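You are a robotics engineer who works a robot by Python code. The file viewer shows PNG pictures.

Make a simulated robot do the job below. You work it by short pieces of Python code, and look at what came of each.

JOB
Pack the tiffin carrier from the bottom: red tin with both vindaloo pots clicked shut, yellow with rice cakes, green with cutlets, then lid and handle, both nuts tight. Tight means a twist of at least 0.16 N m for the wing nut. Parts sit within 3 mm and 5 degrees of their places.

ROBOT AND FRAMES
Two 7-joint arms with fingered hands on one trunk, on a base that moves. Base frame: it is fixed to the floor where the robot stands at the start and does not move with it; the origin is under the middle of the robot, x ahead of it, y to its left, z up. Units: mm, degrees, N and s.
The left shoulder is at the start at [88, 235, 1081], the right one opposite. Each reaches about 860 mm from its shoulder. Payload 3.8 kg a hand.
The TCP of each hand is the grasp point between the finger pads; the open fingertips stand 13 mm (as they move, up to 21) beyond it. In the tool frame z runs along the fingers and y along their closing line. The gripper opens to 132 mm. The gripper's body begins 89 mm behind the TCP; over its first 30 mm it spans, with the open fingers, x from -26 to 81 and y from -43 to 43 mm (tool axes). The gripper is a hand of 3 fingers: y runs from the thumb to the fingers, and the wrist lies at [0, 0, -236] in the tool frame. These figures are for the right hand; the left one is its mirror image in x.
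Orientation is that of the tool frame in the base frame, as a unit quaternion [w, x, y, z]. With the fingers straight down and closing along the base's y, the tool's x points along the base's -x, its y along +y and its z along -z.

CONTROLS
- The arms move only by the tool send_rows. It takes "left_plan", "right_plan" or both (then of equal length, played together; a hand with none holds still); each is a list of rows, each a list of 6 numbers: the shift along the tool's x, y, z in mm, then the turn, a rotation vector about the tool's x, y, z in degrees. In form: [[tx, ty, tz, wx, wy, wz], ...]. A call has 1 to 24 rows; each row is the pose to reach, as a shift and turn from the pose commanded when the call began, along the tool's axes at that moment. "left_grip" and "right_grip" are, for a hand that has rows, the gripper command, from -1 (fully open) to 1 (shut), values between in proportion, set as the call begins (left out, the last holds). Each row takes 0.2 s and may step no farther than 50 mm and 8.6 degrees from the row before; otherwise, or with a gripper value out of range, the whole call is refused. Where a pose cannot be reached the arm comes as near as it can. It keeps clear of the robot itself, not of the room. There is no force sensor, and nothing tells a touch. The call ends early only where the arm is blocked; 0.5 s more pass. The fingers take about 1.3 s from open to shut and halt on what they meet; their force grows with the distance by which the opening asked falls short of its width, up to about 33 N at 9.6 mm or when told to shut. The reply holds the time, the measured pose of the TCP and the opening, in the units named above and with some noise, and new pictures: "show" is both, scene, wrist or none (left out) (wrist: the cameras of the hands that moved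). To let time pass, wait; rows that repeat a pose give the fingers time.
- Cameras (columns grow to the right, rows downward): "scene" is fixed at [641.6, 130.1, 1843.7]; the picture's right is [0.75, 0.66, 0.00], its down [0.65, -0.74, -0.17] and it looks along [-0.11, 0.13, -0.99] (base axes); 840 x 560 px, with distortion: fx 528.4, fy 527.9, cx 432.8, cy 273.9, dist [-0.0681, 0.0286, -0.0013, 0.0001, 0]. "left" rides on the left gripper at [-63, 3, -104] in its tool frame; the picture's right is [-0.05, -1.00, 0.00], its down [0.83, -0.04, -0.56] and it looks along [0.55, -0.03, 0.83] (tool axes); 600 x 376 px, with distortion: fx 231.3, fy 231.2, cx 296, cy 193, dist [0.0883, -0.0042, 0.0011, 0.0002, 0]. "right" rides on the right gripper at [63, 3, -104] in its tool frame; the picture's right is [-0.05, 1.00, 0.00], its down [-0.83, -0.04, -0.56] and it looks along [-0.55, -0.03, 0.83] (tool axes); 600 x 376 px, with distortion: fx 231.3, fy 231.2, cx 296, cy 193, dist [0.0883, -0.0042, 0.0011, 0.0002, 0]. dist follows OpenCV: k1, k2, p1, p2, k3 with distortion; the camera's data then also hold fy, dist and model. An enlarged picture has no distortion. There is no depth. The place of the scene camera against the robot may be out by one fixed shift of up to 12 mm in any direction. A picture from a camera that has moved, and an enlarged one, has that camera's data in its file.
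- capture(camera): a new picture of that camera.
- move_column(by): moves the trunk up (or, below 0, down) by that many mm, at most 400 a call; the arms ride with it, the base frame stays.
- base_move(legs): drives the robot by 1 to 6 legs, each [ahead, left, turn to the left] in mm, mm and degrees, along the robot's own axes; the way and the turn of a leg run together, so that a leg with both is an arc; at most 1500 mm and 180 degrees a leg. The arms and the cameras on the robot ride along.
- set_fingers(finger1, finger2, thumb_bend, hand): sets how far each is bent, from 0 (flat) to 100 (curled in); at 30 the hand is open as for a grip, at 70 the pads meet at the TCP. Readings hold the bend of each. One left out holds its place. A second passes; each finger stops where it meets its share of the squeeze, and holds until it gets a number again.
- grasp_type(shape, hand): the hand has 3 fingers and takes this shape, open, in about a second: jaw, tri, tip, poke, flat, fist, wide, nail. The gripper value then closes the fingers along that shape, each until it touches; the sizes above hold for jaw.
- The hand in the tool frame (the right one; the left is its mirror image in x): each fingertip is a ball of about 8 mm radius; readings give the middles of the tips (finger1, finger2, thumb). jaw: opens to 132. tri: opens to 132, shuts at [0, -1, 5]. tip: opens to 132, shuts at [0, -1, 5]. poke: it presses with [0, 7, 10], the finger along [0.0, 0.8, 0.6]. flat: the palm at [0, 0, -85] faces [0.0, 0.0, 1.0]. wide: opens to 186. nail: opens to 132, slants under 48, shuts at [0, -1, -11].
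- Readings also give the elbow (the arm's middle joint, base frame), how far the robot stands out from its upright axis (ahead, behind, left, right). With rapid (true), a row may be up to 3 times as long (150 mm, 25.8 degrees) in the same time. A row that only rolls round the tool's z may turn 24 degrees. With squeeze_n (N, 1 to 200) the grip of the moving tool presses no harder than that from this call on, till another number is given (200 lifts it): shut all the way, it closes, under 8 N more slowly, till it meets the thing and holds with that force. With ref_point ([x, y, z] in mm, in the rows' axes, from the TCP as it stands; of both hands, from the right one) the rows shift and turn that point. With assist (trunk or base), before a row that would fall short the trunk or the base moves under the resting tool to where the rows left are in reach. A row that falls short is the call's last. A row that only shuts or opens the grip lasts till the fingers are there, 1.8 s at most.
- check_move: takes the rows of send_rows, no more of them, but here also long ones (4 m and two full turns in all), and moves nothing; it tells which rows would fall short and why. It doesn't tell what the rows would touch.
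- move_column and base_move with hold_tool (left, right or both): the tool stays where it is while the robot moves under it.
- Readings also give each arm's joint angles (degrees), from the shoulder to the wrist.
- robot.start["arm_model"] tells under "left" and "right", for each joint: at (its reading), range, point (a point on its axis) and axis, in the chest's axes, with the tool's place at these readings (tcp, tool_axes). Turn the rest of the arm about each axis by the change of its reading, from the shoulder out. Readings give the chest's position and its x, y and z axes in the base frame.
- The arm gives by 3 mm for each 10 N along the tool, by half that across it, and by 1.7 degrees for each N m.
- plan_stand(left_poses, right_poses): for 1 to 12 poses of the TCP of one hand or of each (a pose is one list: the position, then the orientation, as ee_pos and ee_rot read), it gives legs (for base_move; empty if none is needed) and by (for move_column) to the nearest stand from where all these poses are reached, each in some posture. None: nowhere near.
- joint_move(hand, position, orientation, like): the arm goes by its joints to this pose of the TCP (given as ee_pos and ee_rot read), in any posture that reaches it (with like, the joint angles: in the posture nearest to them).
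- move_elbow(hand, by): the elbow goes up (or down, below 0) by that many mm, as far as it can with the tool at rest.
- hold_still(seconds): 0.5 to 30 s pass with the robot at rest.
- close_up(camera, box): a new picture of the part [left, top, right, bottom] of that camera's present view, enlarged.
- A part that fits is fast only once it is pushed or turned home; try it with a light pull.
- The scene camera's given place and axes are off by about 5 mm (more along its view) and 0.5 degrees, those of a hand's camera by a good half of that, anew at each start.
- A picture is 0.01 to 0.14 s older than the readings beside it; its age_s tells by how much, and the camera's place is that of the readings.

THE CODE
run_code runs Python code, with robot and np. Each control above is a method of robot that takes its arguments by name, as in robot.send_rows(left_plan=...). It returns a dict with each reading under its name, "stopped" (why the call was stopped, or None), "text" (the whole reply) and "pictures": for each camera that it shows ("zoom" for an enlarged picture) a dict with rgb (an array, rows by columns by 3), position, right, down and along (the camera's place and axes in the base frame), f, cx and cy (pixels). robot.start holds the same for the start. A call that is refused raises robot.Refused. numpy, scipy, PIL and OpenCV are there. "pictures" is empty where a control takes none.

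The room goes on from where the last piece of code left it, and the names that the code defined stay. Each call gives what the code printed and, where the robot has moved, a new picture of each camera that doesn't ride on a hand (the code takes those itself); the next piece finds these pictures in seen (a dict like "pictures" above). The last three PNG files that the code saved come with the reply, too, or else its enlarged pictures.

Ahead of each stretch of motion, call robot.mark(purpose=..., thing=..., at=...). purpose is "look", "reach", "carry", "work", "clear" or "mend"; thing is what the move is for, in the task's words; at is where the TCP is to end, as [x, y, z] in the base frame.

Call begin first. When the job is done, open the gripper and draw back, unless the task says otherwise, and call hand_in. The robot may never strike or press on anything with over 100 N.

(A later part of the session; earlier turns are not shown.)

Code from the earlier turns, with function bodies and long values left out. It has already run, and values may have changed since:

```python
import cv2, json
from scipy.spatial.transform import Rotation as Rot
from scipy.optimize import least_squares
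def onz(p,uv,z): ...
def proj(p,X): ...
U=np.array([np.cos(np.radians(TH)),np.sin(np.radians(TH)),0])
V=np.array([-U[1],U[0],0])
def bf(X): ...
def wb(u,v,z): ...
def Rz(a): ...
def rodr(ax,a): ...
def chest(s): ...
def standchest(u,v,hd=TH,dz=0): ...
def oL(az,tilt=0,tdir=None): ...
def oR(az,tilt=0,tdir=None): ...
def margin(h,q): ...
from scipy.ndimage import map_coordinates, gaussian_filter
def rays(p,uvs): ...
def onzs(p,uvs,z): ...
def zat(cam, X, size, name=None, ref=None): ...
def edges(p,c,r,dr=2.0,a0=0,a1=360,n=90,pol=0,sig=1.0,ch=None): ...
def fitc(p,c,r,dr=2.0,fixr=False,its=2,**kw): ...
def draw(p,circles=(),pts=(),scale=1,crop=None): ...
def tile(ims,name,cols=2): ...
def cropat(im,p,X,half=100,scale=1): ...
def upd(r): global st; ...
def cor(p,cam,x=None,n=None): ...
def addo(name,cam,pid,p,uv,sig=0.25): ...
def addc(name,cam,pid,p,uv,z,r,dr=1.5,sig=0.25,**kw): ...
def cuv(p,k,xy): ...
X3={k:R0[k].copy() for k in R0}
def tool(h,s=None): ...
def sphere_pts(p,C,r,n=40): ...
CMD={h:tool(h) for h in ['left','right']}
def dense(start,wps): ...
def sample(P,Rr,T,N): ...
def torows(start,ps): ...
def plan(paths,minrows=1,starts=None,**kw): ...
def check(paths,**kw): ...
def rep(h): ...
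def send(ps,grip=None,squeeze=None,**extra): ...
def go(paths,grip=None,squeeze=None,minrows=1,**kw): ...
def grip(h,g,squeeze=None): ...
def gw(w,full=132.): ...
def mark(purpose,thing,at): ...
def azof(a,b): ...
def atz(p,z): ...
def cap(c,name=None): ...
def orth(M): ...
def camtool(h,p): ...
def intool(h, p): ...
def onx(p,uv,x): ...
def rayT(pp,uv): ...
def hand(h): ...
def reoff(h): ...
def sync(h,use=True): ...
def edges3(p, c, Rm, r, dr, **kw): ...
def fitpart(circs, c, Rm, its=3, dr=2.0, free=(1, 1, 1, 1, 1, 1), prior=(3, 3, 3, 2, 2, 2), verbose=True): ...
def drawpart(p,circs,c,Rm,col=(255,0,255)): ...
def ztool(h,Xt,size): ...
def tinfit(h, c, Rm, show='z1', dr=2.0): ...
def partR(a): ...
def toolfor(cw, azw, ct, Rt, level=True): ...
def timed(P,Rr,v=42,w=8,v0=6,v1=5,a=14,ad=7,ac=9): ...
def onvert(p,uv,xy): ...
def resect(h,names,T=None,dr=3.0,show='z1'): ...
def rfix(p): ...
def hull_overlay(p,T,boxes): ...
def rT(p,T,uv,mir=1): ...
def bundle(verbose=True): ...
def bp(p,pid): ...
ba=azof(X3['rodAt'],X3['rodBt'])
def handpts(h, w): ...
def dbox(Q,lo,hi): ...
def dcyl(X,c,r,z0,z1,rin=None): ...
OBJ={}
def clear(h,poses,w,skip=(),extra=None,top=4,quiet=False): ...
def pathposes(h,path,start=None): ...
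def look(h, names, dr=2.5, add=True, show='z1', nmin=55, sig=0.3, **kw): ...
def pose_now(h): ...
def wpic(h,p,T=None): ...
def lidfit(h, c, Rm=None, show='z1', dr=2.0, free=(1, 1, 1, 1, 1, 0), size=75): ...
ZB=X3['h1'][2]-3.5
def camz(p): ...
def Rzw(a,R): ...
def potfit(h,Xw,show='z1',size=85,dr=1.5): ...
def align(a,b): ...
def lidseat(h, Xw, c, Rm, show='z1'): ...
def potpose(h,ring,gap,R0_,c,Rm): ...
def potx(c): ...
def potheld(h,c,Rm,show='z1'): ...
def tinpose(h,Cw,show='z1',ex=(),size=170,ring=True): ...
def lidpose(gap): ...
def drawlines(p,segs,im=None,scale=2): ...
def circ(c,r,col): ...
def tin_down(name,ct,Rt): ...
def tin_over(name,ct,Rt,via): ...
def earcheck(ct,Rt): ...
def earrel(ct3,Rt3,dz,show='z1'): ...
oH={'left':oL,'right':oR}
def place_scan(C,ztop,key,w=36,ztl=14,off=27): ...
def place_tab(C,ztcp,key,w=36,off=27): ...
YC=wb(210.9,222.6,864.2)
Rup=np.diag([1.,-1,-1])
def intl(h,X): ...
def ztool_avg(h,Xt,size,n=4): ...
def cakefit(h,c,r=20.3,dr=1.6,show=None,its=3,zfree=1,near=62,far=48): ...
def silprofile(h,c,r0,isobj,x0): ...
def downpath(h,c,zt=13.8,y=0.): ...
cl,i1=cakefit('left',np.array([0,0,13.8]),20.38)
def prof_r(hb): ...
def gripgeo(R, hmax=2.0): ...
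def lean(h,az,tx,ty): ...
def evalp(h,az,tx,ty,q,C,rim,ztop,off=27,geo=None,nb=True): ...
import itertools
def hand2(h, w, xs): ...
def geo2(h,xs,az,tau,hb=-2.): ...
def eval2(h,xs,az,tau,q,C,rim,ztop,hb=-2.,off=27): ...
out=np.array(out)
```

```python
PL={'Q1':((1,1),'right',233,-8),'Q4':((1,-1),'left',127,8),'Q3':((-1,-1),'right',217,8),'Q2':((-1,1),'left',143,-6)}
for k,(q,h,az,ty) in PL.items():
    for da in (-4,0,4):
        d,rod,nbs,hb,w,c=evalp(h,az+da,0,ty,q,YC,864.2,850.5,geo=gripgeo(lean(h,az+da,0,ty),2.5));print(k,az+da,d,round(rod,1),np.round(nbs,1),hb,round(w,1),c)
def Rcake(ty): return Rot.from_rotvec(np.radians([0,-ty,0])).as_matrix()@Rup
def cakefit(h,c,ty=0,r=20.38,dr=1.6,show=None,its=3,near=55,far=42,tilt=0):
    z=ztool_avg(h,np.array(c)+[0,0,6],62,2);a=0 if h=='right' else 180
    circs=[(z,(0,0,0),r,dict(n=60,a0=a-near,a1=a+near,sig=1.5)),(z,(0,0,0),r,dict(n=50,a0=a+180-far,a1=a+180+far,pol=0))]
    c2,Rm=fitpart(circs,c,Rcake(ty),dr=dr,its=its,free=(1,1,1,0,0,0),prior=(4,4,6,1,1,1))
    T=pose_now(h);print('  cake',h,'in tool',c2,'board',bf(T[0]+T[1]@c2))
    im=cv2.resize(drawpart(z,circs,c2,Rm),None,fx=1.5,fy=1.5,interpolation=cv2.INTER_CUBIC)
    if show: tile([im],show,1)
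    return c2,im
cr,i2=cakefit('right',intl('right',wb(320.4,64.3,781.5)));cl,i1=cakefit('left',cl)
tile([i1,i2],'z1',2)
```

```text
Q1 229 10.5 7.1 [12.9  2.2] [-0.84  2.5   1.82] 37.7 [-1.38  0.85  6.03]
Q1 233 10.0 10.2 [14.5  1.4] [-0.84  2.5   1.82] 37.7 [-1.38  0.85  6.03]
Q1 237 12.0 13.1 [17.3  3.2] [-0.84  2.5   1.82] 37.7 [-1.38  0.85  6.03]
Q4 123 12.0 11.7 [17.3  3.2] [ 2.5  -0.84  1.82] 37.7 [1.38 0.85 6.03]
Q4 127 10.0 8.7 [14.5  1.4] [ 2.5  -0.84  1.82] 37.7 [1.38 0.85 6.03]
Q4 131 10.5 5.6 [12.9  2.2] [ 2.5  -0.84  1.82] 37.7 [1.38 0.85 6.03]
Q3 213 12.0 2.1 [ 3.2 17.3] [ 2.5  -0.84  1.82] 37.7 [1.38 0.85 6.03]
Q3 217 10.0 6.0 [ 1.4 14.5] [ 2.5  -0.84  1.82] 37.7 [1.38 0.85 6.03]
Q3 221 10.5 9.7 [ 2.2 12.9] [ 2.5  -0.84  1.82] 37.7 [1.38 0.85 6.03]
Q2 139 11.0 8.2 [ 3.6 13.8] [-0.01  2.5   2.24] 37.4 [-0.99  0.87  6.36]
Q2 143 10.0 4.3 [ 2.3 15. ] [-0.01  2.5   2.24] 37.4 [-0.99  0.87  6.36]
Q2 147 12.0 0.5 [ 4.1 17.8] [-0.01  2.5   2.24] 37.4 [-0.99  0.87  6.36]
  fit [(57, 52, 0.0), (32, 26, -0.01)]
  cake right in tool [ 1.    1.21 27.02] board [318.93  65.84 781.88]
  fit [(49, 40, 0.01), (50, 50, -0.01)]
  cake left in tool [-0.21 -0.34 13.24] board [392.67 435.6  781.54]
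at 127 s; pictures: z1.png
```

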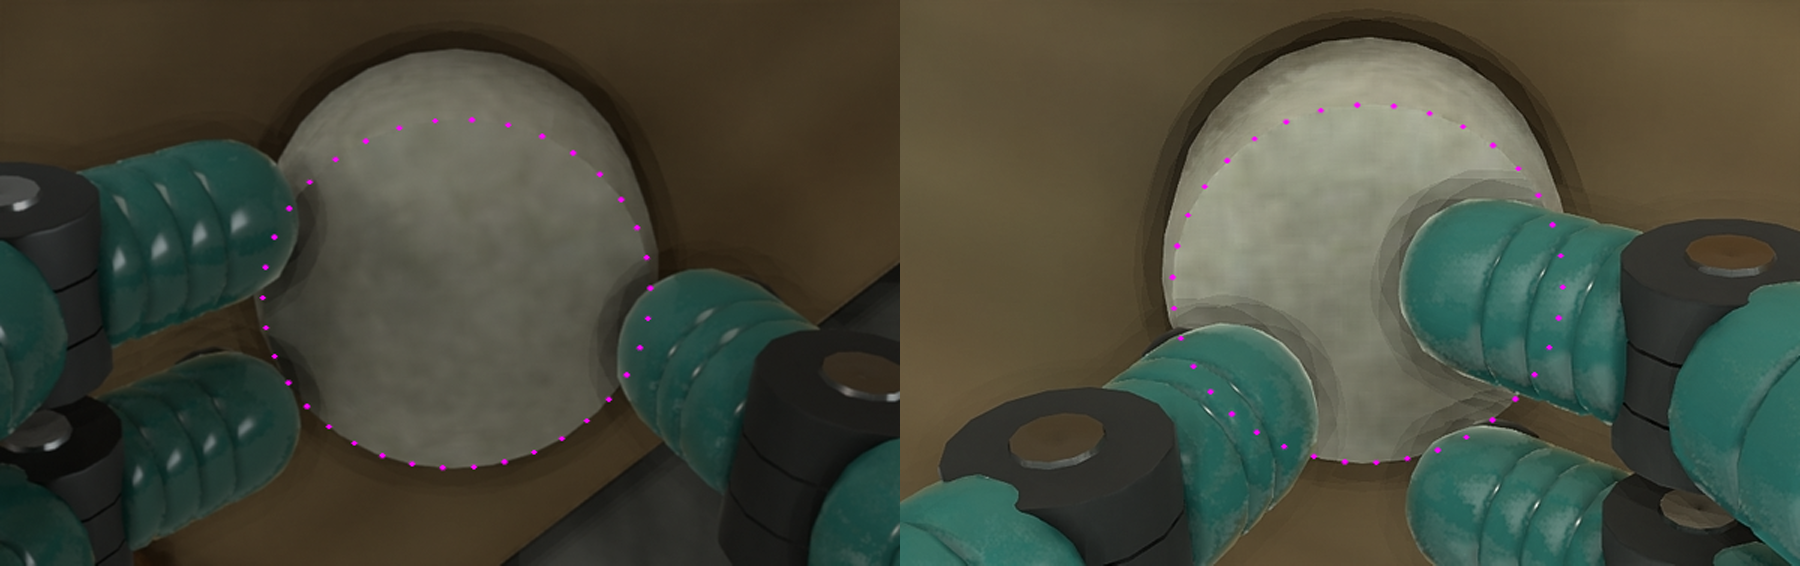

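```python
def cake_target(h,c,az,ty,cz=None,dzc=0.):
    # commanded pose that puts the cake (now at c in the tool) at its gripping place
    p0,R0=CMD[h];T=pose_now(h);R=lean(h,az,0,ty);cg=gripgeo(R,2.5)[1]
    if cz is not None: cg[2]=cz
    return p0+T[1]@c-R@cg+[0,0,dzc],R,cg
pr_,Rr_,cgr=cake_target('right',cr,200,-8,5.8,-0.8);pl_,Rl_,cgl=cake_target('left',cl,131,8,5.8)
psr=[(CMD['right'][0],CMD['right'][1])];psl=[CMD['left']]
def interp(a,b,s): return a[0]+(b[0]-a[0])*s,(Rot.from_matrix(a[1])*Rot.from_rotvec((Rot.from_matrix(a[1]).inv()*Rot.from_matrix(b[1])).as_rotvec()*s)).as_matrix()
S=(0.03,0.15,0.42,0.72,0.92,1)
mark('mend','rice cake',pr_)
send({'right':[interp(CMD['right'],(pr_,Rr_),s) for s in S],'left':[interp(CMD['left'],(pl_,Rl_),s) for s in S]},grip={'right':gw(48),'left':gw(48,186)},squeeze=200)
hand('left');hand('right');sync('left');sync('right');print(cgl,cgr)
cl,i1=cakefit('left',cgl,8);cr,i2=cakefit('right',cgr,-8);tile([i1,i2],'z1',2)
```

```text
right at [317.5  64.2 787. ] err [0.69 0.73 0.48] [-0.39  0.09 -0.01] w 47.5 q [98.6, 56.3, -70.1, 85.3, 81.6, -78.7, -60.6]
left at [393.3 437.9 787.3] err [1.3  0.52 0.21] [ 0.19  0.1  -0.07] w 47.0 q [101.7, 50.8, -71.8, 61.3, -90.4, 77.2, 75.6]
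left clock 128.4 w 47.0 bend [55.0, 56.0, 56.0] [[-13.1, 32.1, 5.2], [11.8, 31.9, 4.6], [0.3, -32.5, 4.0]]
right clock 128.4 w 47.5 bend [56.0, 55.0, 56.0] [[11.9, 31.8, 4.7], [-12.2, 31.6, 4.3], [0.5, -34.0, 4.2]]
left cam [2.02 0.57 1.26] read [1.3  0.52 0.21] rot [ 0.15  0.12 -0.03]
right cam [ 0.74 -0.8   1.51] read [0.69 0.73 0.48] rot [-0.35  0.05  0.02]
[1.38 0.85 5.8 ] [-1.38  0.85  5.8 ]
  fit [(57, 46, 0.01), (50, 50, -0.0)]
  cake left in tool [1.01 1.52 6.18] board [392.74 435.43 781.33]
  fit [(41, 18, -0.02), (26, 15, -0.05)]
  cake right in tool [-0.02 -0.31  3.09] board [317.44  63.56 783.97]
at 128 s; pictures: scene, z1.png
```

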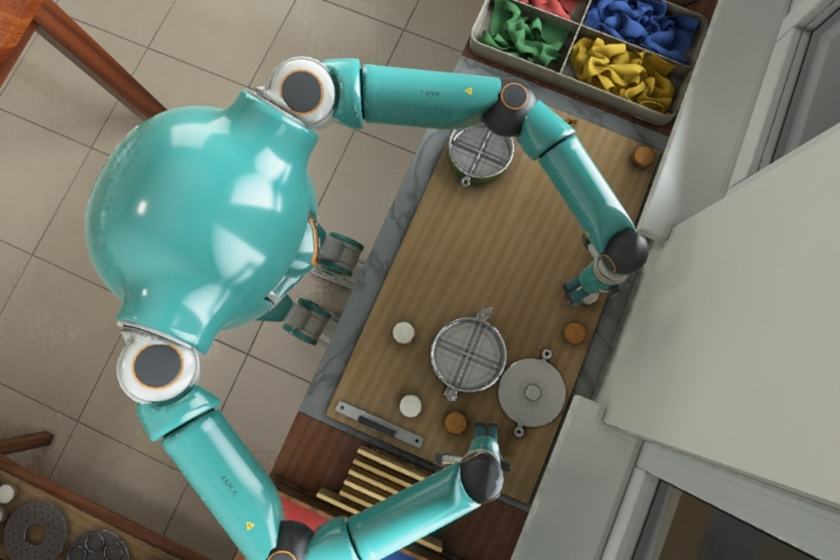

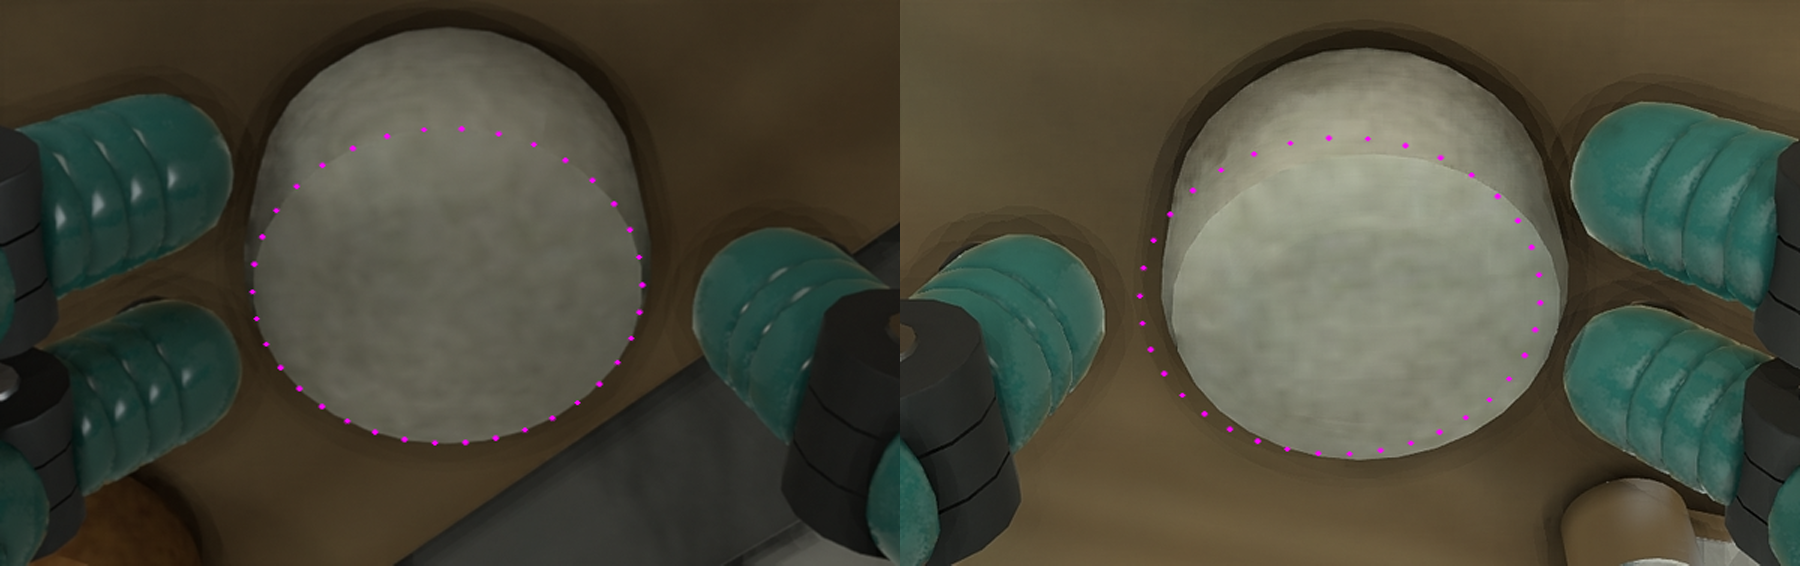

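```python
def cakefit(h,c,ty=0,r=20.38,show=None,near=55,far=42,rng=4.,rz=4.):
    z=ztool_avg(h,np.array(c)+[0,0,6],62,2);a=0 if h=='right' else 180;Rm=Rcake(ty)
    im=gaussian_filter(z['rgb'].astype(float),(1.6,1.6,0));gy,gx=np.gradient(im,axis=(0,1));G=np.sqrt((gx**2+gy**2).sum(2));G=np.minimum(G,3.0)
    A=np.radians(np.r_[np.linspace(a-80,a+80,50),np.linspace(a+180-far,a+180+far,30)]);ring=np.c_[r*np.cos(A),r*np.sin(A),0*A]@Rm.T
    o=np.array(z['position']);ray=(np.array(c)-o)/(c[2]-o[2]);best=(-1,None)
    g=np.arange(-rng,rng+.01,.35);C=np.array([np.array(c)+[dx,dy,0]+ray*dz for dx in g for dy in g for dz in np.arange(-rz,rz+.01,1.)])
    uv=proj(z,(C[:,None]+ring[None]).reshape(-1,3));sc=map_coordinates(G,[uv[:,1],uv[:,0]],order=1).reshape(len(C),-1)
    c1=C[np.argmax(np.sqrt(sc).mean(1))]
    circs=[(z,(0,0,0),r,dict(n=60,a0=a-near,a1=a+near,sig=1.5)),(z,(0,0,0),r,dict(n=50,a0=a+180-far,a1=a+180+far,pol=0))]
    c2,Rm=fitpart(circs,c1,Rm,dr=0.9,its=3,free=(1,1,1,0,0,0),prior=(4,4,6,1,1,1))
    T=pose_now(h);print('  cake',h,'in tool',c2,'board',bf(T[0]+T[1]@c2))
    im=cv2.resize(drawpart(z,circs,c2,Rm),None,fx=1.5,fy=1.5,interpolation=cv2.INTER_CUBIC)
    if show: tile([im],show,1)
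    return c2,im
cl,i1=cakefit('left',cgl,8);cr,i2=cakefit('right',cgr,-8);tile([i1,i2],'z1',2)
```

```text
fit [(58, 46, 0.01), (50, 50, 0.0)]
  cake left in tool [1.   1.52 6.17] board [392.73 435.43 781.34]
  fit [(56, 54, -0.0), (50, 50, 0.0)]
  cake right in tool [-2.93  2.25  5.72] board [319.61  67.06 781.74]
at 128 s; pictures: z1.png
```

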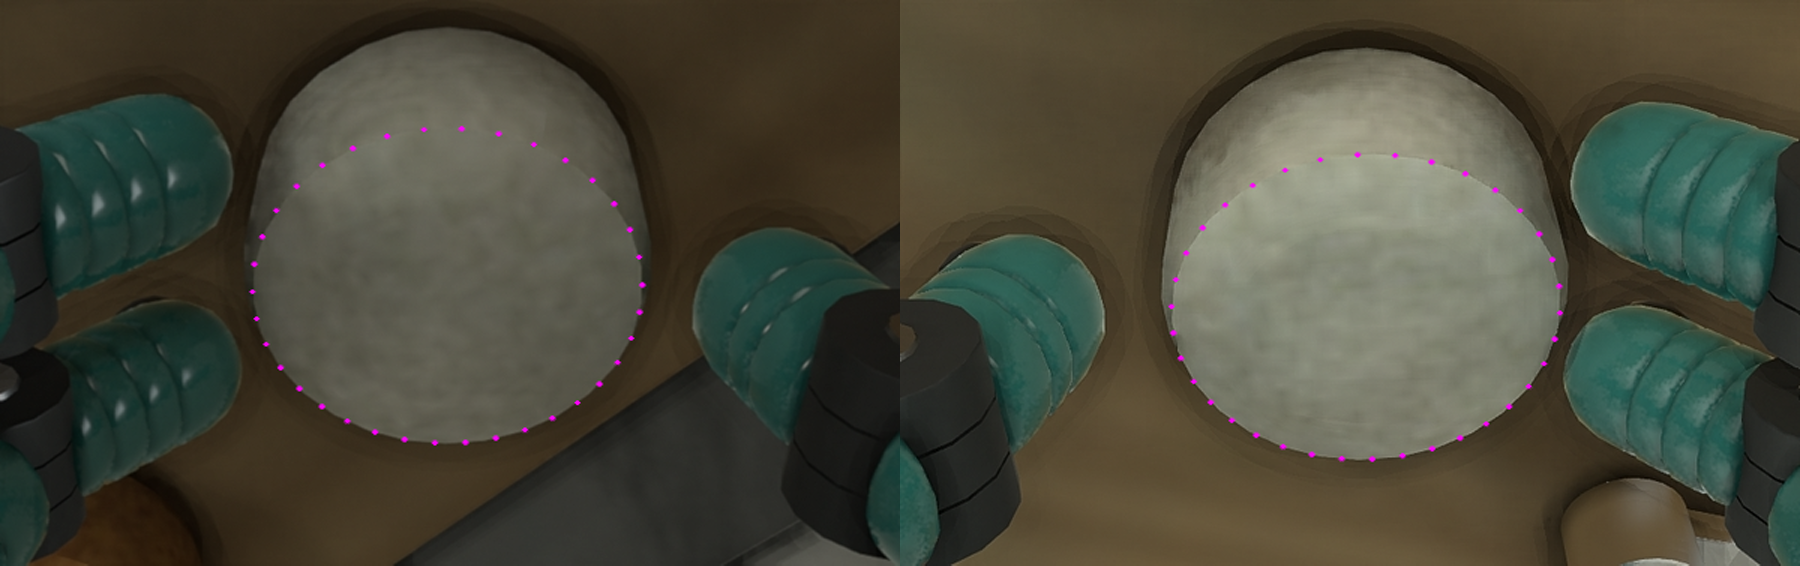

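```python
mark('carry','rice cake',wb(238,250,866))
grip('right',gw(24),squeeze=7);hand('right')
p0,R0=CMD['right']
c1,i1=cakefit('right',cr,-8,rng=2.5,rz=2)
send({'right':[(p0+[0,0,d],R0) for d in (3,9,18)]});hand('right');sync('right')
c2,i2=cakefit('right',c1,-8,rng=2.5,rz=3);tile([i1,i2],'z1',2)
```

```text
right at [317.5  64.  787.3] err [0.72 0.4  0.54] [-0.31  0.08 -0.02] w 34.5 q [98.6, 56.3, -70.1, 85.3, 81.7, -78.8, -60.6]
right clock 129.5 w 34.5 bend [60.0, 59.0, 60.0] [[12.3, 24.7, 4.7], [-12.0, 26.2, 4.9], [0.5, -25.5, 4.4]]
  fit [(57, 53, -0.0), (50, 50, 0.01)]
  cake right in tool [-2.3   0.77  5.42] board [319.31  65.59 781.71]
right at [316.4  64.9 804.7] err [-0.68  0.9  -0.06] [-0.12 -0.1  -0.12] w 34.1 q [99.8, 57.0, -69.2, 86.4, 82.6, -80.6, -60.2]
right clock 130.5 w 34.1 bend [60.0, 59.0, 60.0] [[12.3, 24.7, 4.7], [-12.0, 26.2, 4.9], [0.5, -25.5, 4.4]]
right cam [-3.06 -0.48  0.92] read [-0.68  0.9  -0.06] rot [-0.11 -0.03 -0.05]
  fit [(57, 46, -0.01), (50, 50, -0.01)]
  cake right in tool [-1.77  0.67  4.67] board [318.08  65.54 800.55]
at 130 s; pictures: scene, z1.png
```

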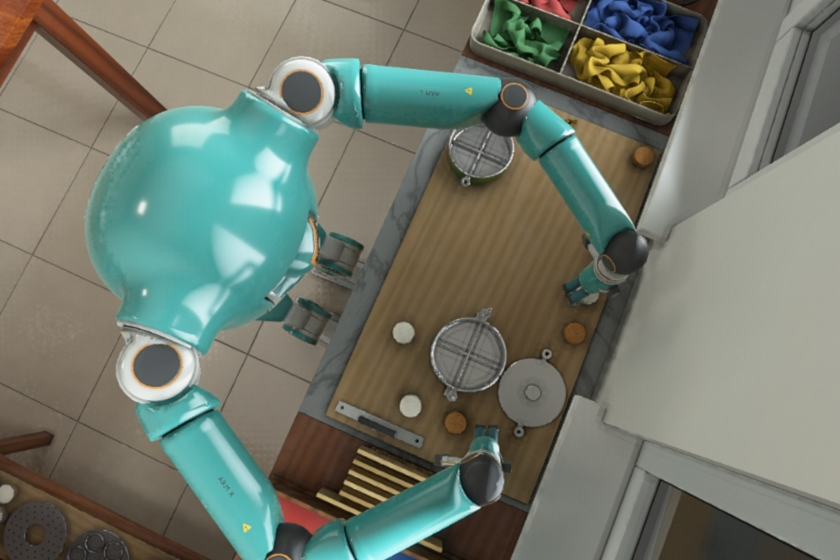

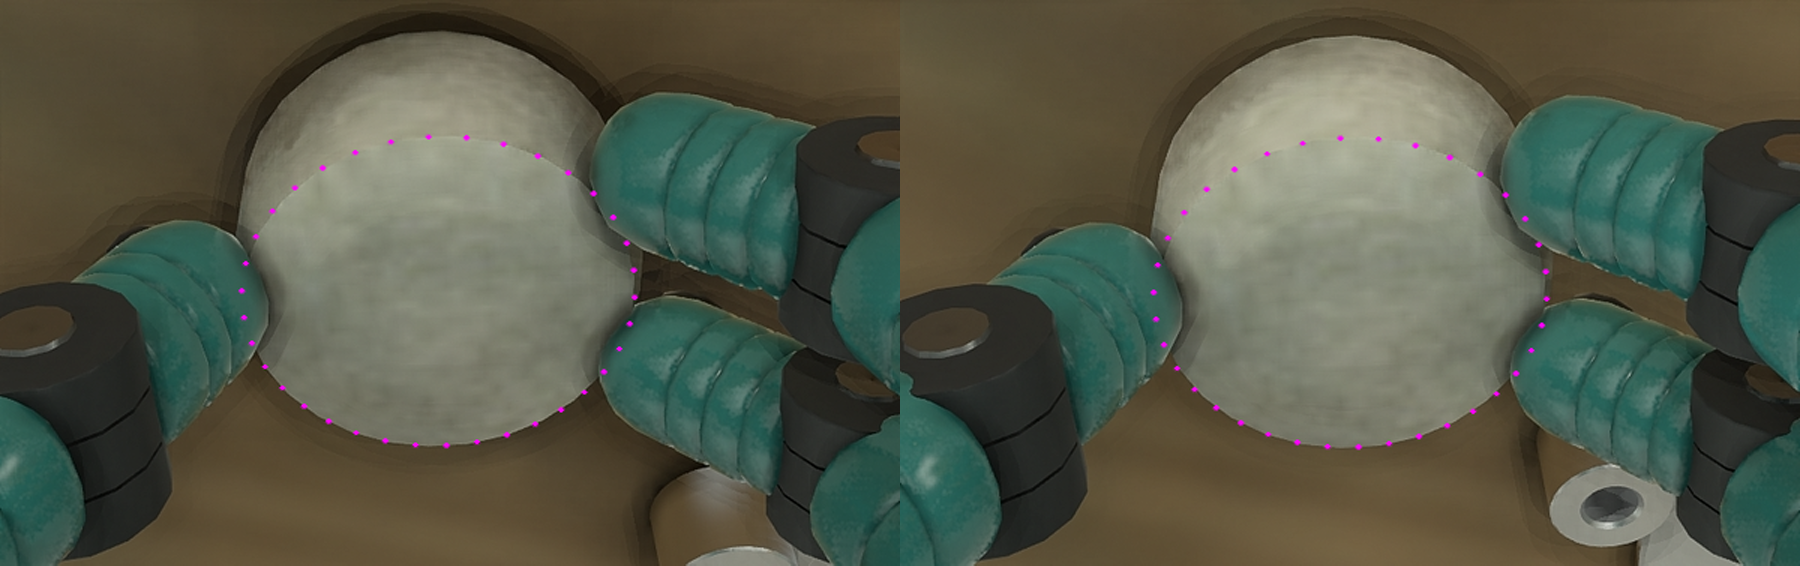

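```python
def cakepts(c,ty,hh=24):
    Rm=Rcake(ty);return [list(np.array(c)+Rm@[16*np.cos(a),16*np.sin(a),-zz])+[6] for a in np.arange(0,6.28,.4) for zz in (6,hh-6)]
def qpos(C,q,z,off=27.2): return atz(C+q[0]*off*(Rz(ba-90)@U)+q[1]*off*(Rz(ba-90)@V),z)
def tool_at(h,k,c,C,z):
    q,_,az,ty=PL[k];R=lean(h,az,0,ty);return qpos(C,q,z)-R@c,R
cr=np.array([-2.1,0.7,5.2])
ph,Rh=tool_at('right','Q1',cr,YC,877);p0,R0=CMD['right']
path=[(atz(p0+0.15*(ph-p0)+15*U,890),interp((p0,R0),(ph,Rh),.3)[1],50),(atz(ph+22*U-45*V,915),Rh,40),(atz(ph,908),Rh,14),(ph,Rh)]
o=clear('right',pathposes('right',path),36,extra=cakepts(cr,-8),skip=('rice3',),top=5);r=check({'right':path})
assert o[0][1]>3 and 'every row' in r['text']
ps=plan({'right':path},v=40,v1=4);N=len(ps['right']);pl,Rl=CMD['left']
ps['left']=[(pl+[0,0,d],Rl) for d in np.interp(np.arange(N),[0,6,7,8,9,10],[0,0,3,10,20,28])]
mark('carry','rice cake',ph-[0,0,17])
send(ps,grip={'left':gw(24,186)},squeeze=7);hand('left');hand('right');sync('left');sync('right')
cl2,i1=cakefit('left',cl,8,rng=2.5,rz=3);cr2,i2=cakefit('right',cr,-8,rng=2.5,rz=3);tile([i1,i2],'z1',2);cap('right','z2');
```

```text
clear right [('yel', 5.1), ('rodBt', 10.5), ('board', 18.5), ('yelE2', 24.7), ('cut1', 30.0)]
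13 rows; every row is in reach
right fingertips at the last pose, as now bent (base frame): [[667.0, 220.0, 875.0], [673.0, 242.0, 879.0], [718.0, 215.0, 878.0]]
right at [236.2 246.3 882.3] err [-0.68 -0.92  0.44] [-0.12 -0.    0.15] w 24.4 q [111.6, 41.3, -67.7, 93.7, 87.9, -88.3, -68.6]
left at [393.7 437.8 814.7] err [ 1.46  0.51 -0.34] [ 0.15  0.07 -0.06] w 23.8 q [104.0, 52.0, -71.1, 62.4, -89.5, 80.0, 76.1]
left clock 133.3 w 23.8 bend [63.0, 63.0, 63.0] [[-11.5, 20.1, 4.8], [11.7, 20.4, 4.7], [-0.2, -20.4, 3.8]]
right clock 133.3 w 24.4 bend [63.0, 63.0, 63.0] [[12.3, 19.6, 5.2], [-12.5, 20.5, 5.9], [0.0, -21.4, 4.0]]
left cam [ 0.22 -0.42  1.79] read [ 1.46  0.51 -0.34] rot [ 0.13  0.09 -0.08]
right cam [ 0.14 -2.24  1.43] read [-0.68 -0.92  0.44] rot [-0.04 -0.08  0.19]
  fit [(45, 26, -0.0), (35, 16, -0.04)]
  cake left in tool [2.39 4.43 9.3 ] board [391.54 432.17 806.45]
  fit [(44, 26, -0.08), (25, 18, 0.01)]
  cake right in tool [-3.34  3.25  7.66] board [236.8  251.91 875.11]
at 133 s; pictures: scene, z1.png, z2.png
```

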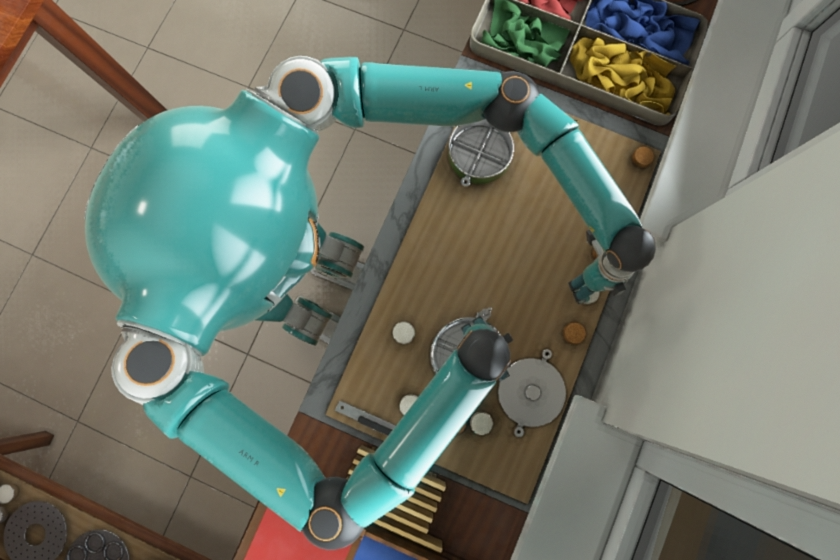

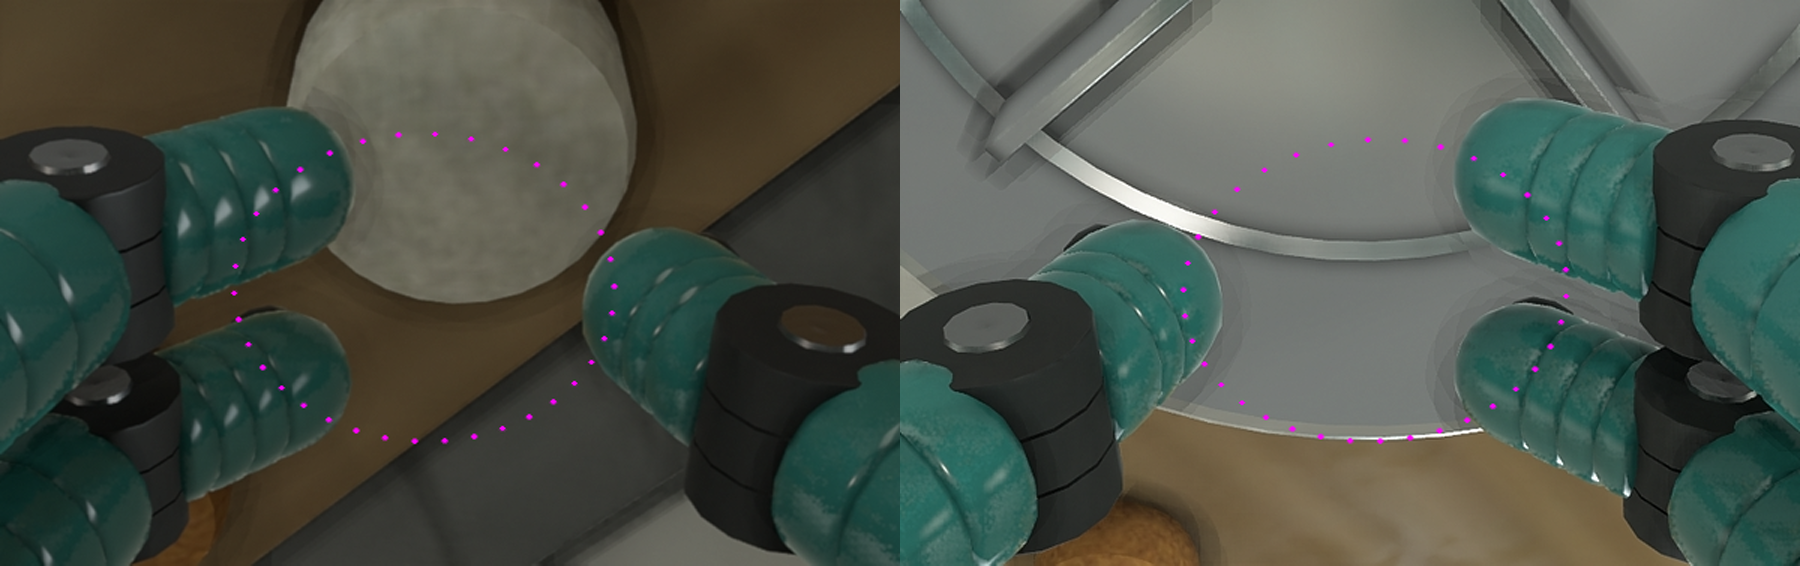

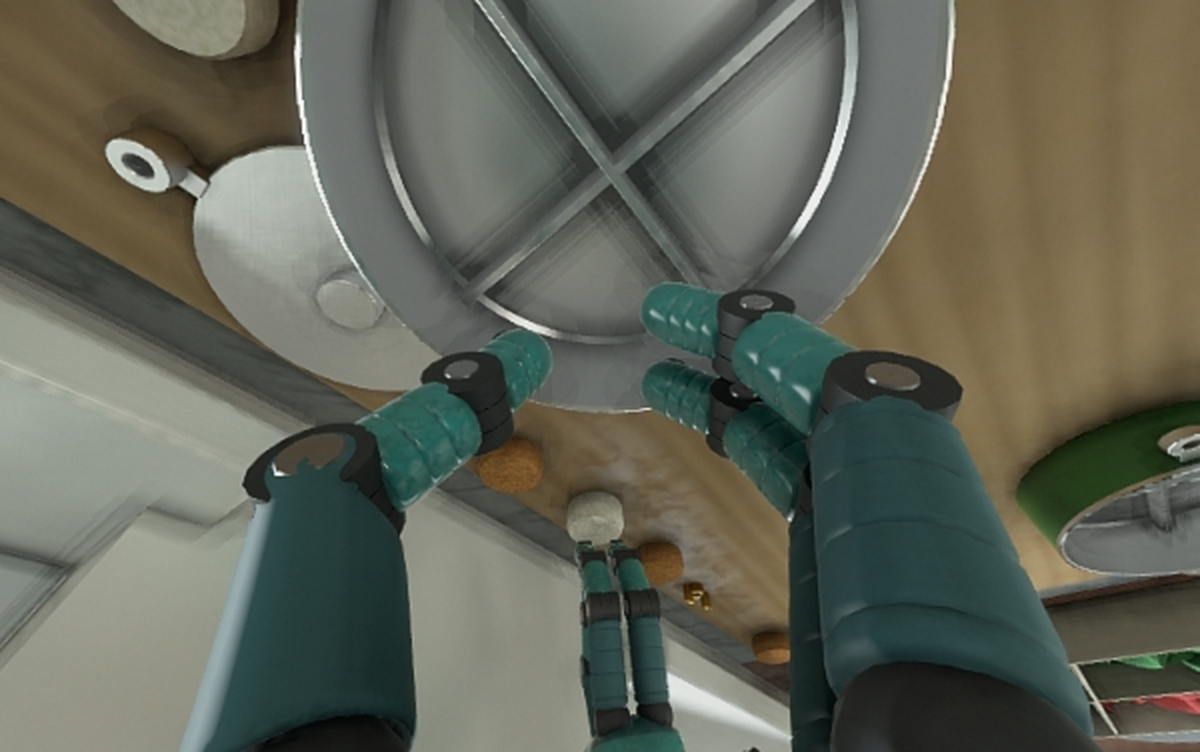

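```python
ps_=cor(cap('scene'),'scene');print(bf(onz(ps_,[481,424],781.5)))
Xr=onz(ps_,[481,424],781.5);z=cor(zat('scene',Xr,140),'scene');f=fitc(z,Xr,21.5,4,its=4,pol=-1);print(bf(f['c']),f['r'],f['n'])
tile([draw(z,[(f['c'],f['r'])])],'z1',1)
out=[]
for hmax in (-4.,):
  for tx,ty in itertools.product(range(-10,11,5),range(0,16,3)):
    geo=gripgeo(lean('right',0,tx,ty),hmax);geo=(geo[0]-1.5,)+geo[1:]
    for az in list(range(112,160,3)):
        d,rod,nbs,hb,w,c=evalp('right',az,tx,ty,(-1,1),YC,864.2,850.5,geo=geo)
        out.append((d,az,tx,ty,rod,*nbs,hb.min(),w))
out=np.array(out)
for lim in (0,3,6,9,12,15):
    o=out[(out[:,3]==lim)&(out[:,4]>4)&(out[:,5]>0.8)]
    print(lim,o[np.lexsort((-o[:,6],o[:,0]))][:2].round(1).tolist())
out=np.array([(az,tau)+eval2('right',-12,az,tau,(-1,1),YC,864.2,850.5,-4.5) for az in range(130,160,3) for tau in range(10,41,5)])
for lim in range(10,41,5):
    o=out[(out[:,1]==lim)&(out[:,4]>4)];print(o[np.lexsort((-o[:,3],o[:,2]))][:1].round(1).tolist())
print([(j['range']) for j in robot.start['arm_model']['right']['joints']] if 'joints' in robot.start['arm_model']['right'] else robot.start['arm_model']['right'])
```

```text
[288.26 109.42 781.5 ]
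[288.19 111.33 781.5 ] 22.22305227173317 68
0 [[19.0, 124.0, 0.0, 0.0, 5.1, 18.7, 6.1, -5.0, 39.3], [19.5, 157.0, -5.0, 0.0, 4.4, 4.1, 14.8, -8.0, 39.4]]
3 [[18.0, 127.0, 0.0, 3.0, 5.1, 16.8, 4.7, -5.6, 39.3], [19.0, 124.0, 0.0, 3.0, 7.5, 18.7, 5.5, -5.6, 39.3]]
6 [[17.5, 127.0, 0.0, 6.0, 7.5, 16.4, 3.4, -6.5, 39.3], [19.0, 130.0, 0.0, 6.0, 5.2, 15.9, 5.1, -6.5, 39.3]]
9 [[18.0, 127.0, 0.0, 9.0, 9.6, 16.4, 2.7, -7.8, 39.3], [18.5, 121.0, 5.0, 9.0, 13.2, 19.4, -1.4, -11.9, 39.6]]
12 [[18.0, 127.0, 0.0, 12.0, 10.8, 16.1, 1.5, -9.0, 39.4], [18.0, 124.0, 5.0, 12.0, 12.0, 17.6, -2.2, -12.5, 39.7]]
15 [[16.5, 124.0, 5.0, 15.0, 12.7, 16.7, -4.1, -13.0, 39.7], [17.5, 130.0, 0.0, 15.0, 9.9, 14.1, 0.4, -10.2, 39.5]]
[[145.0, 10.0, 12.0, 0.7, 12.3, 9.8, -0.8]]
[[145.0, 15.0, 11.0, 0.6, 13.9, 9.4, 0.6]]
[[145.0, 20.0, 10.0, 0.7, 14.9, 8.4, 1.9]]
[[145.0, 25.0, 8.5, 0.7, 15.8, 6.9, 3.1]]
[[145.0, 30.0, 0.0, 0.6, 16.8, 0.9, 4.2]]
[[145.0, 35.0, 0.0, 1.2, 17.5, -0.1, 5.1]]
[[145.0, 40.0, 0.0, 1.3, 12.7, -1.1, 5.9]]
{'at': [126.82, 44.02, -57.91, 110.09, 112.06, -104.71, 9.63], 'range': [[-66.0, 170.0], [-23.0, 147.0], [-147.0, 147.0], [2.0, 144.0], [-164.0, 164.0], [-115.0, 115.0], [-172.0, 172.0]], 'point': [[20.0, -173.9, 0.0], [36.3, -233.3, 31.2], [105.4, -259.7, 93.5], [266.3, -294.3, 250.7], [261.6, -201.7, 287.6], [209.6, -8.7, 319.2], [234.3, -8.7, 270.1]], 'axis': [[0.0, -0.9553, 0.2955], [0.5992, -0.2366, -0.7648], [0.7144, -0.2732, 0.6442], [-0.6997, -0.2949, 0.6508], [-0.2568, 0.9538, 0.156], [0.8807, 0.1645, 0.4442], [0.4502, 0.001, -0.8929]], 'slides': [False, False, False, False, False, False, False], 'tcp': [316.0, -8.5, 108.1], 'tool_axes': [[-0.8929, 0.0028, -0.4502], [0.0021, 1.0, 0.0022], [0.4502, 0.001, -0.8929]]}
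at 133 s; pictures: z1.png
```

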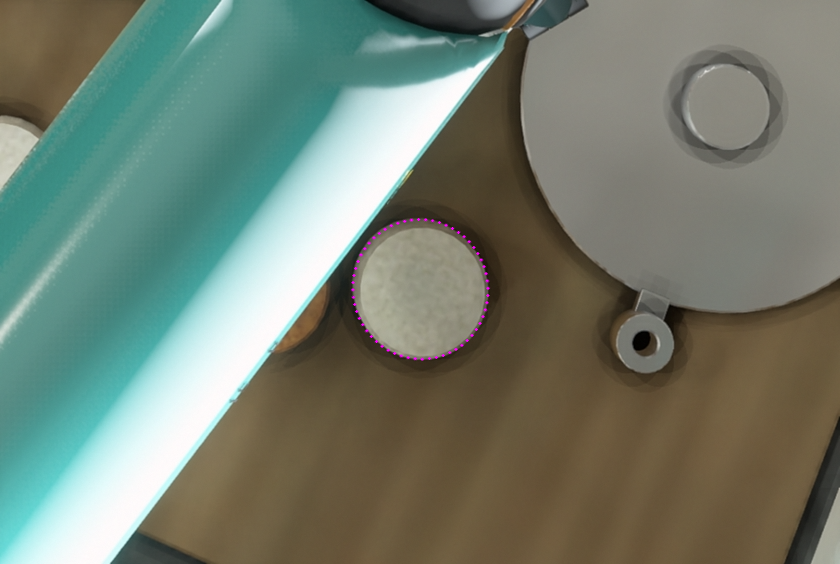

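```python
X3['rice3']=wb(288.2,110.6,781.5);OBJ['rice3']=(X3['rice3'],22,ZB,781.5,None)
HM=-4.3
PL={'Q1':((1,1),'right',233,-6),'Q4':((1,-1),'left',127,6),'Q3':((-1,-1),'right',218,6),'Q2':((-1,1),'left',141,-6)}
def cake_target(h,c,az,ty,dzc=0.):
    p0,R0=CMD[h];T=pose_now(h);R=lean(h,az,0,ty);cg=gripgeo(R,HM)[1]
    return p0+T[1]@c-R@cg+[0,0,dzc],R,cg
def pickscan(h,name,azs,ty,w=50):
    for az in azs:
        R=lean(h,az,0,ty);cg=gripgeo(R,HM)[1];p=X3[name]-R@cg
        o=clear(h,[(p+[0,0,d],R) for d in range(0,130,8)],w,skip=(name,),quiet=True);print(az,[(k,round(float(v),1)) for k,v in o[:4]])
pickscan('right','rice3',range(170,225,8),-6)
cl,i1=cakefit('left',intl('left',wb(392.7,435.4,781.5)),8,show='z1')
```

```text
170 [('rodAt', -7.6), ('yelE1', 7.4), ('board', 9.3), ('yel', 11.8)]
178 [('rodAt', 3.7), ('yel', 7.6), ('stack', 9.0), ('board', 9.3)]
186 [('yel', 4.8), ('stack', 6.1), ('board', 9.3), ('rodAt', 14.9)]
194 [('yel', 3.5), ('stack', 4.7), ('board', 9.3), ('lid', 21.4)]
202 [('yel', 4.0), ('stack', 5.0), ('board', 9.3), ('cut1', 20.0)]
210 [('yel', 6.0), ('stack', 6.9), ('board', 9.3), ('cut1', 15.4)]
218 [('yel', 6.0), ('stack', 7.6), ('board', 9.3), ('cut1', 10.6)]
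  fit [(50, 46, -0.01), (50, 50, -0.0)]
  cake left in tool [-2.99  0.52 33.92] board [393.22 436.24 781.34]
at 133 s; pictures: z1.png
```

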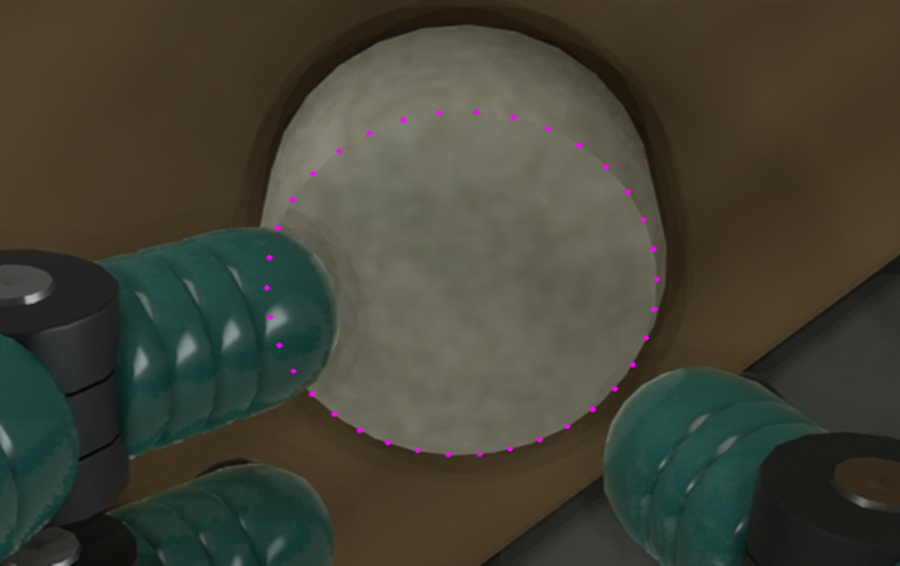

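```python
def tinloc(h,C,show=None,rng=4.,rz=4.):
    T=pose_now(h);Rw=T[1].T;cw=Rw@(np.array(C)-T[0]);z=intool(h,cap(h))
    z=ztool(h,cw,330)
    im=gaussian_filter(z['rgb'].astype(float),(1.0,1.0,0));gy,gx=np.gradient(im,axis=(0,1));G=np.minimum(np.sqrt((gx**2+gy**2).sum(2)),12.0)
    A=np.radians(np.arange(0,360,3));ring=np.c_[67.9*np.cos(A),67.9*np.sin(A),0*A]@Rw.T
    g=np.arange(-rng,rng+.01,.5);Cc=np.array([cw+[dx,dy,dz] for dx in g for dy in g for dz in np.arange(-rz,rz+.01,1.)])
    uv=proj(z,(Cc[:,None]+ring[None]).reshape(-1,3));sc=map_coordinates(G,[uv[:,1],uv[:,0]],order=1).reshape(len(Cc),-1)
    c1=Cc[np.argmax(sc.mean(1))]
    circs=[(z,(0,0,0),67.9,dict(n=240))]
    c,_=fitpart(circs,c1,Rw,dr=1.0,free=(1,1,1,0,0,0),prior=(2,2,1.5,1,1,1));d=T[1]@(c-cw);print('  tin in tool',c,'board shift',np.array([d@U,d@V,d[2]]))
    im=cv2.resize(drawpart(z,circs,c,Rw),None,fx=2,fy=2,interpolation=cv2.INTER_CUBIC)
    if show: tile([im],show,1)
    return c,im
c,_=tinloc('right',YC,show='z2')
pg,Rg,cgl=cake_target('left',cl,131,6,-0.8);pl,Rl=CMD['left']
pathl=[(atz(pg,pl[2]-10),Rg,8),(pg,Rg)]
R=lean('right',214,0,-6);cgr=gripgeo(R,HM)[1];ph=X3['rice3']-R@cgr+[0,0,42];p0,R0=CMD['right']
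pathr=[(p0+[0,0,22]+5*U-8*V,R0,12),(atz(wb(290,150,0),900),R,35),(atz(ph,870),R,20),(ph,R)]
o=clear('right',pathposes('right',pathr),50,top=5);r=check({'right':pathr,'left':pathl});assert o[0][1]>3
ps=plan({'right':pathr},v=40);N=len(ps['right'])
psl=plan({'left':pathl},v=12,v0=2,a=4,v1=3,ad=4)['left'];psl=[CMD['left']]+psl;psl+= [psl[-1]]*(N-len(psl));ps['left']=psl;print(N,len(psl))
mark('mend','rice cake',ph-[0,0,42])
send(ps,grip={'left':gw(50,186),'right':gw(50)},squeeze=200);hand('left');hand('right');sync('left');sync('right');print(cgl,cgr)
cl,i1=cakefit('left',cgl,6);cr,i2=cakefit('right',intl('right',X3['rice3']),-6);tile([i1,i2],'z1',2)
```

```text
fit [(107, 93, 0.01)]
  tin in tool [35.32  6.87 12.75] board shift [0.5  1.38 0.49]
  clear right [('yel', 6.9), ('rodBt', 10.0), ('yelE1', 16.6), ('stack', 18.1), ('yelE2', 21.0)]
12 rows; every row is in reach
left fingertips at the last pose, as now bent (base frame): [[762.0, 441.0, 773.0], [782.0, 428.0, 776.0], [793.0, 470.0, 775.0]]
right fingertips at the last pose, as now bent (base frame): [[764.0, 112.0, 817.0], [778.0, 130.0, 819.0], [804.0, 96.0, 819.0]]
12 12
right at [288.3 109.1 823. ] err [ 0.14 -0.37  0.08] [0.04 0.14 0.07] w 49.9 q [103.4, 54.5, -69.9, 90.2, 85.8, -83.7, -67.3]
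left at [392.9 436.8 778.8] err [-0.24 -0.68 -0.93] [-0.1  -0.27 -0.05] w 49.4 q [101.9, 49.3, -72.2, 59.3, -90.7, 78.1, 75.0]
left clock 136.2 w 49.4 bend [55.0, 55.0, 55.0] [[-11.9, 33.2, 4.7], [12.1, 33.0, 4.7], [0.1, -34.0, 4.1]]
right clock 136.2 w 49.9 bend [55.0, 55.0, 55.0] [[12.3, 33.3, 4.8], [-12.1, 32.7, 5.2], [-0.3, -33.9, 3.9]]
left cam [ 0.98 -1.07 -0.84] read [-0.24 -0.68 -0.93] rot [-0.16 -0.31 -0.07]
right cam [-0.42 -0.21 -0.35] read [ 0.14 -0.37  0.08] rot [-0.01  0.14  0.01]
[ 0.58  0.99 -0.52] [-0.58  0.99 -0.52]
  fit [(53, 43, -0.0), (50, 50, 0.0)]
  cake left in tool [ 1.38  0.29 -1.93] board [393.98 435.96 781.35]
  fit [(60, 60, -0.0), (50, 50, 0.0)]
  cake right in tool [ 3.84  0.46 40.65] board [288.24 110.1  782.17]
at 136 s; pictures: scene, z2.png, z1.png
```

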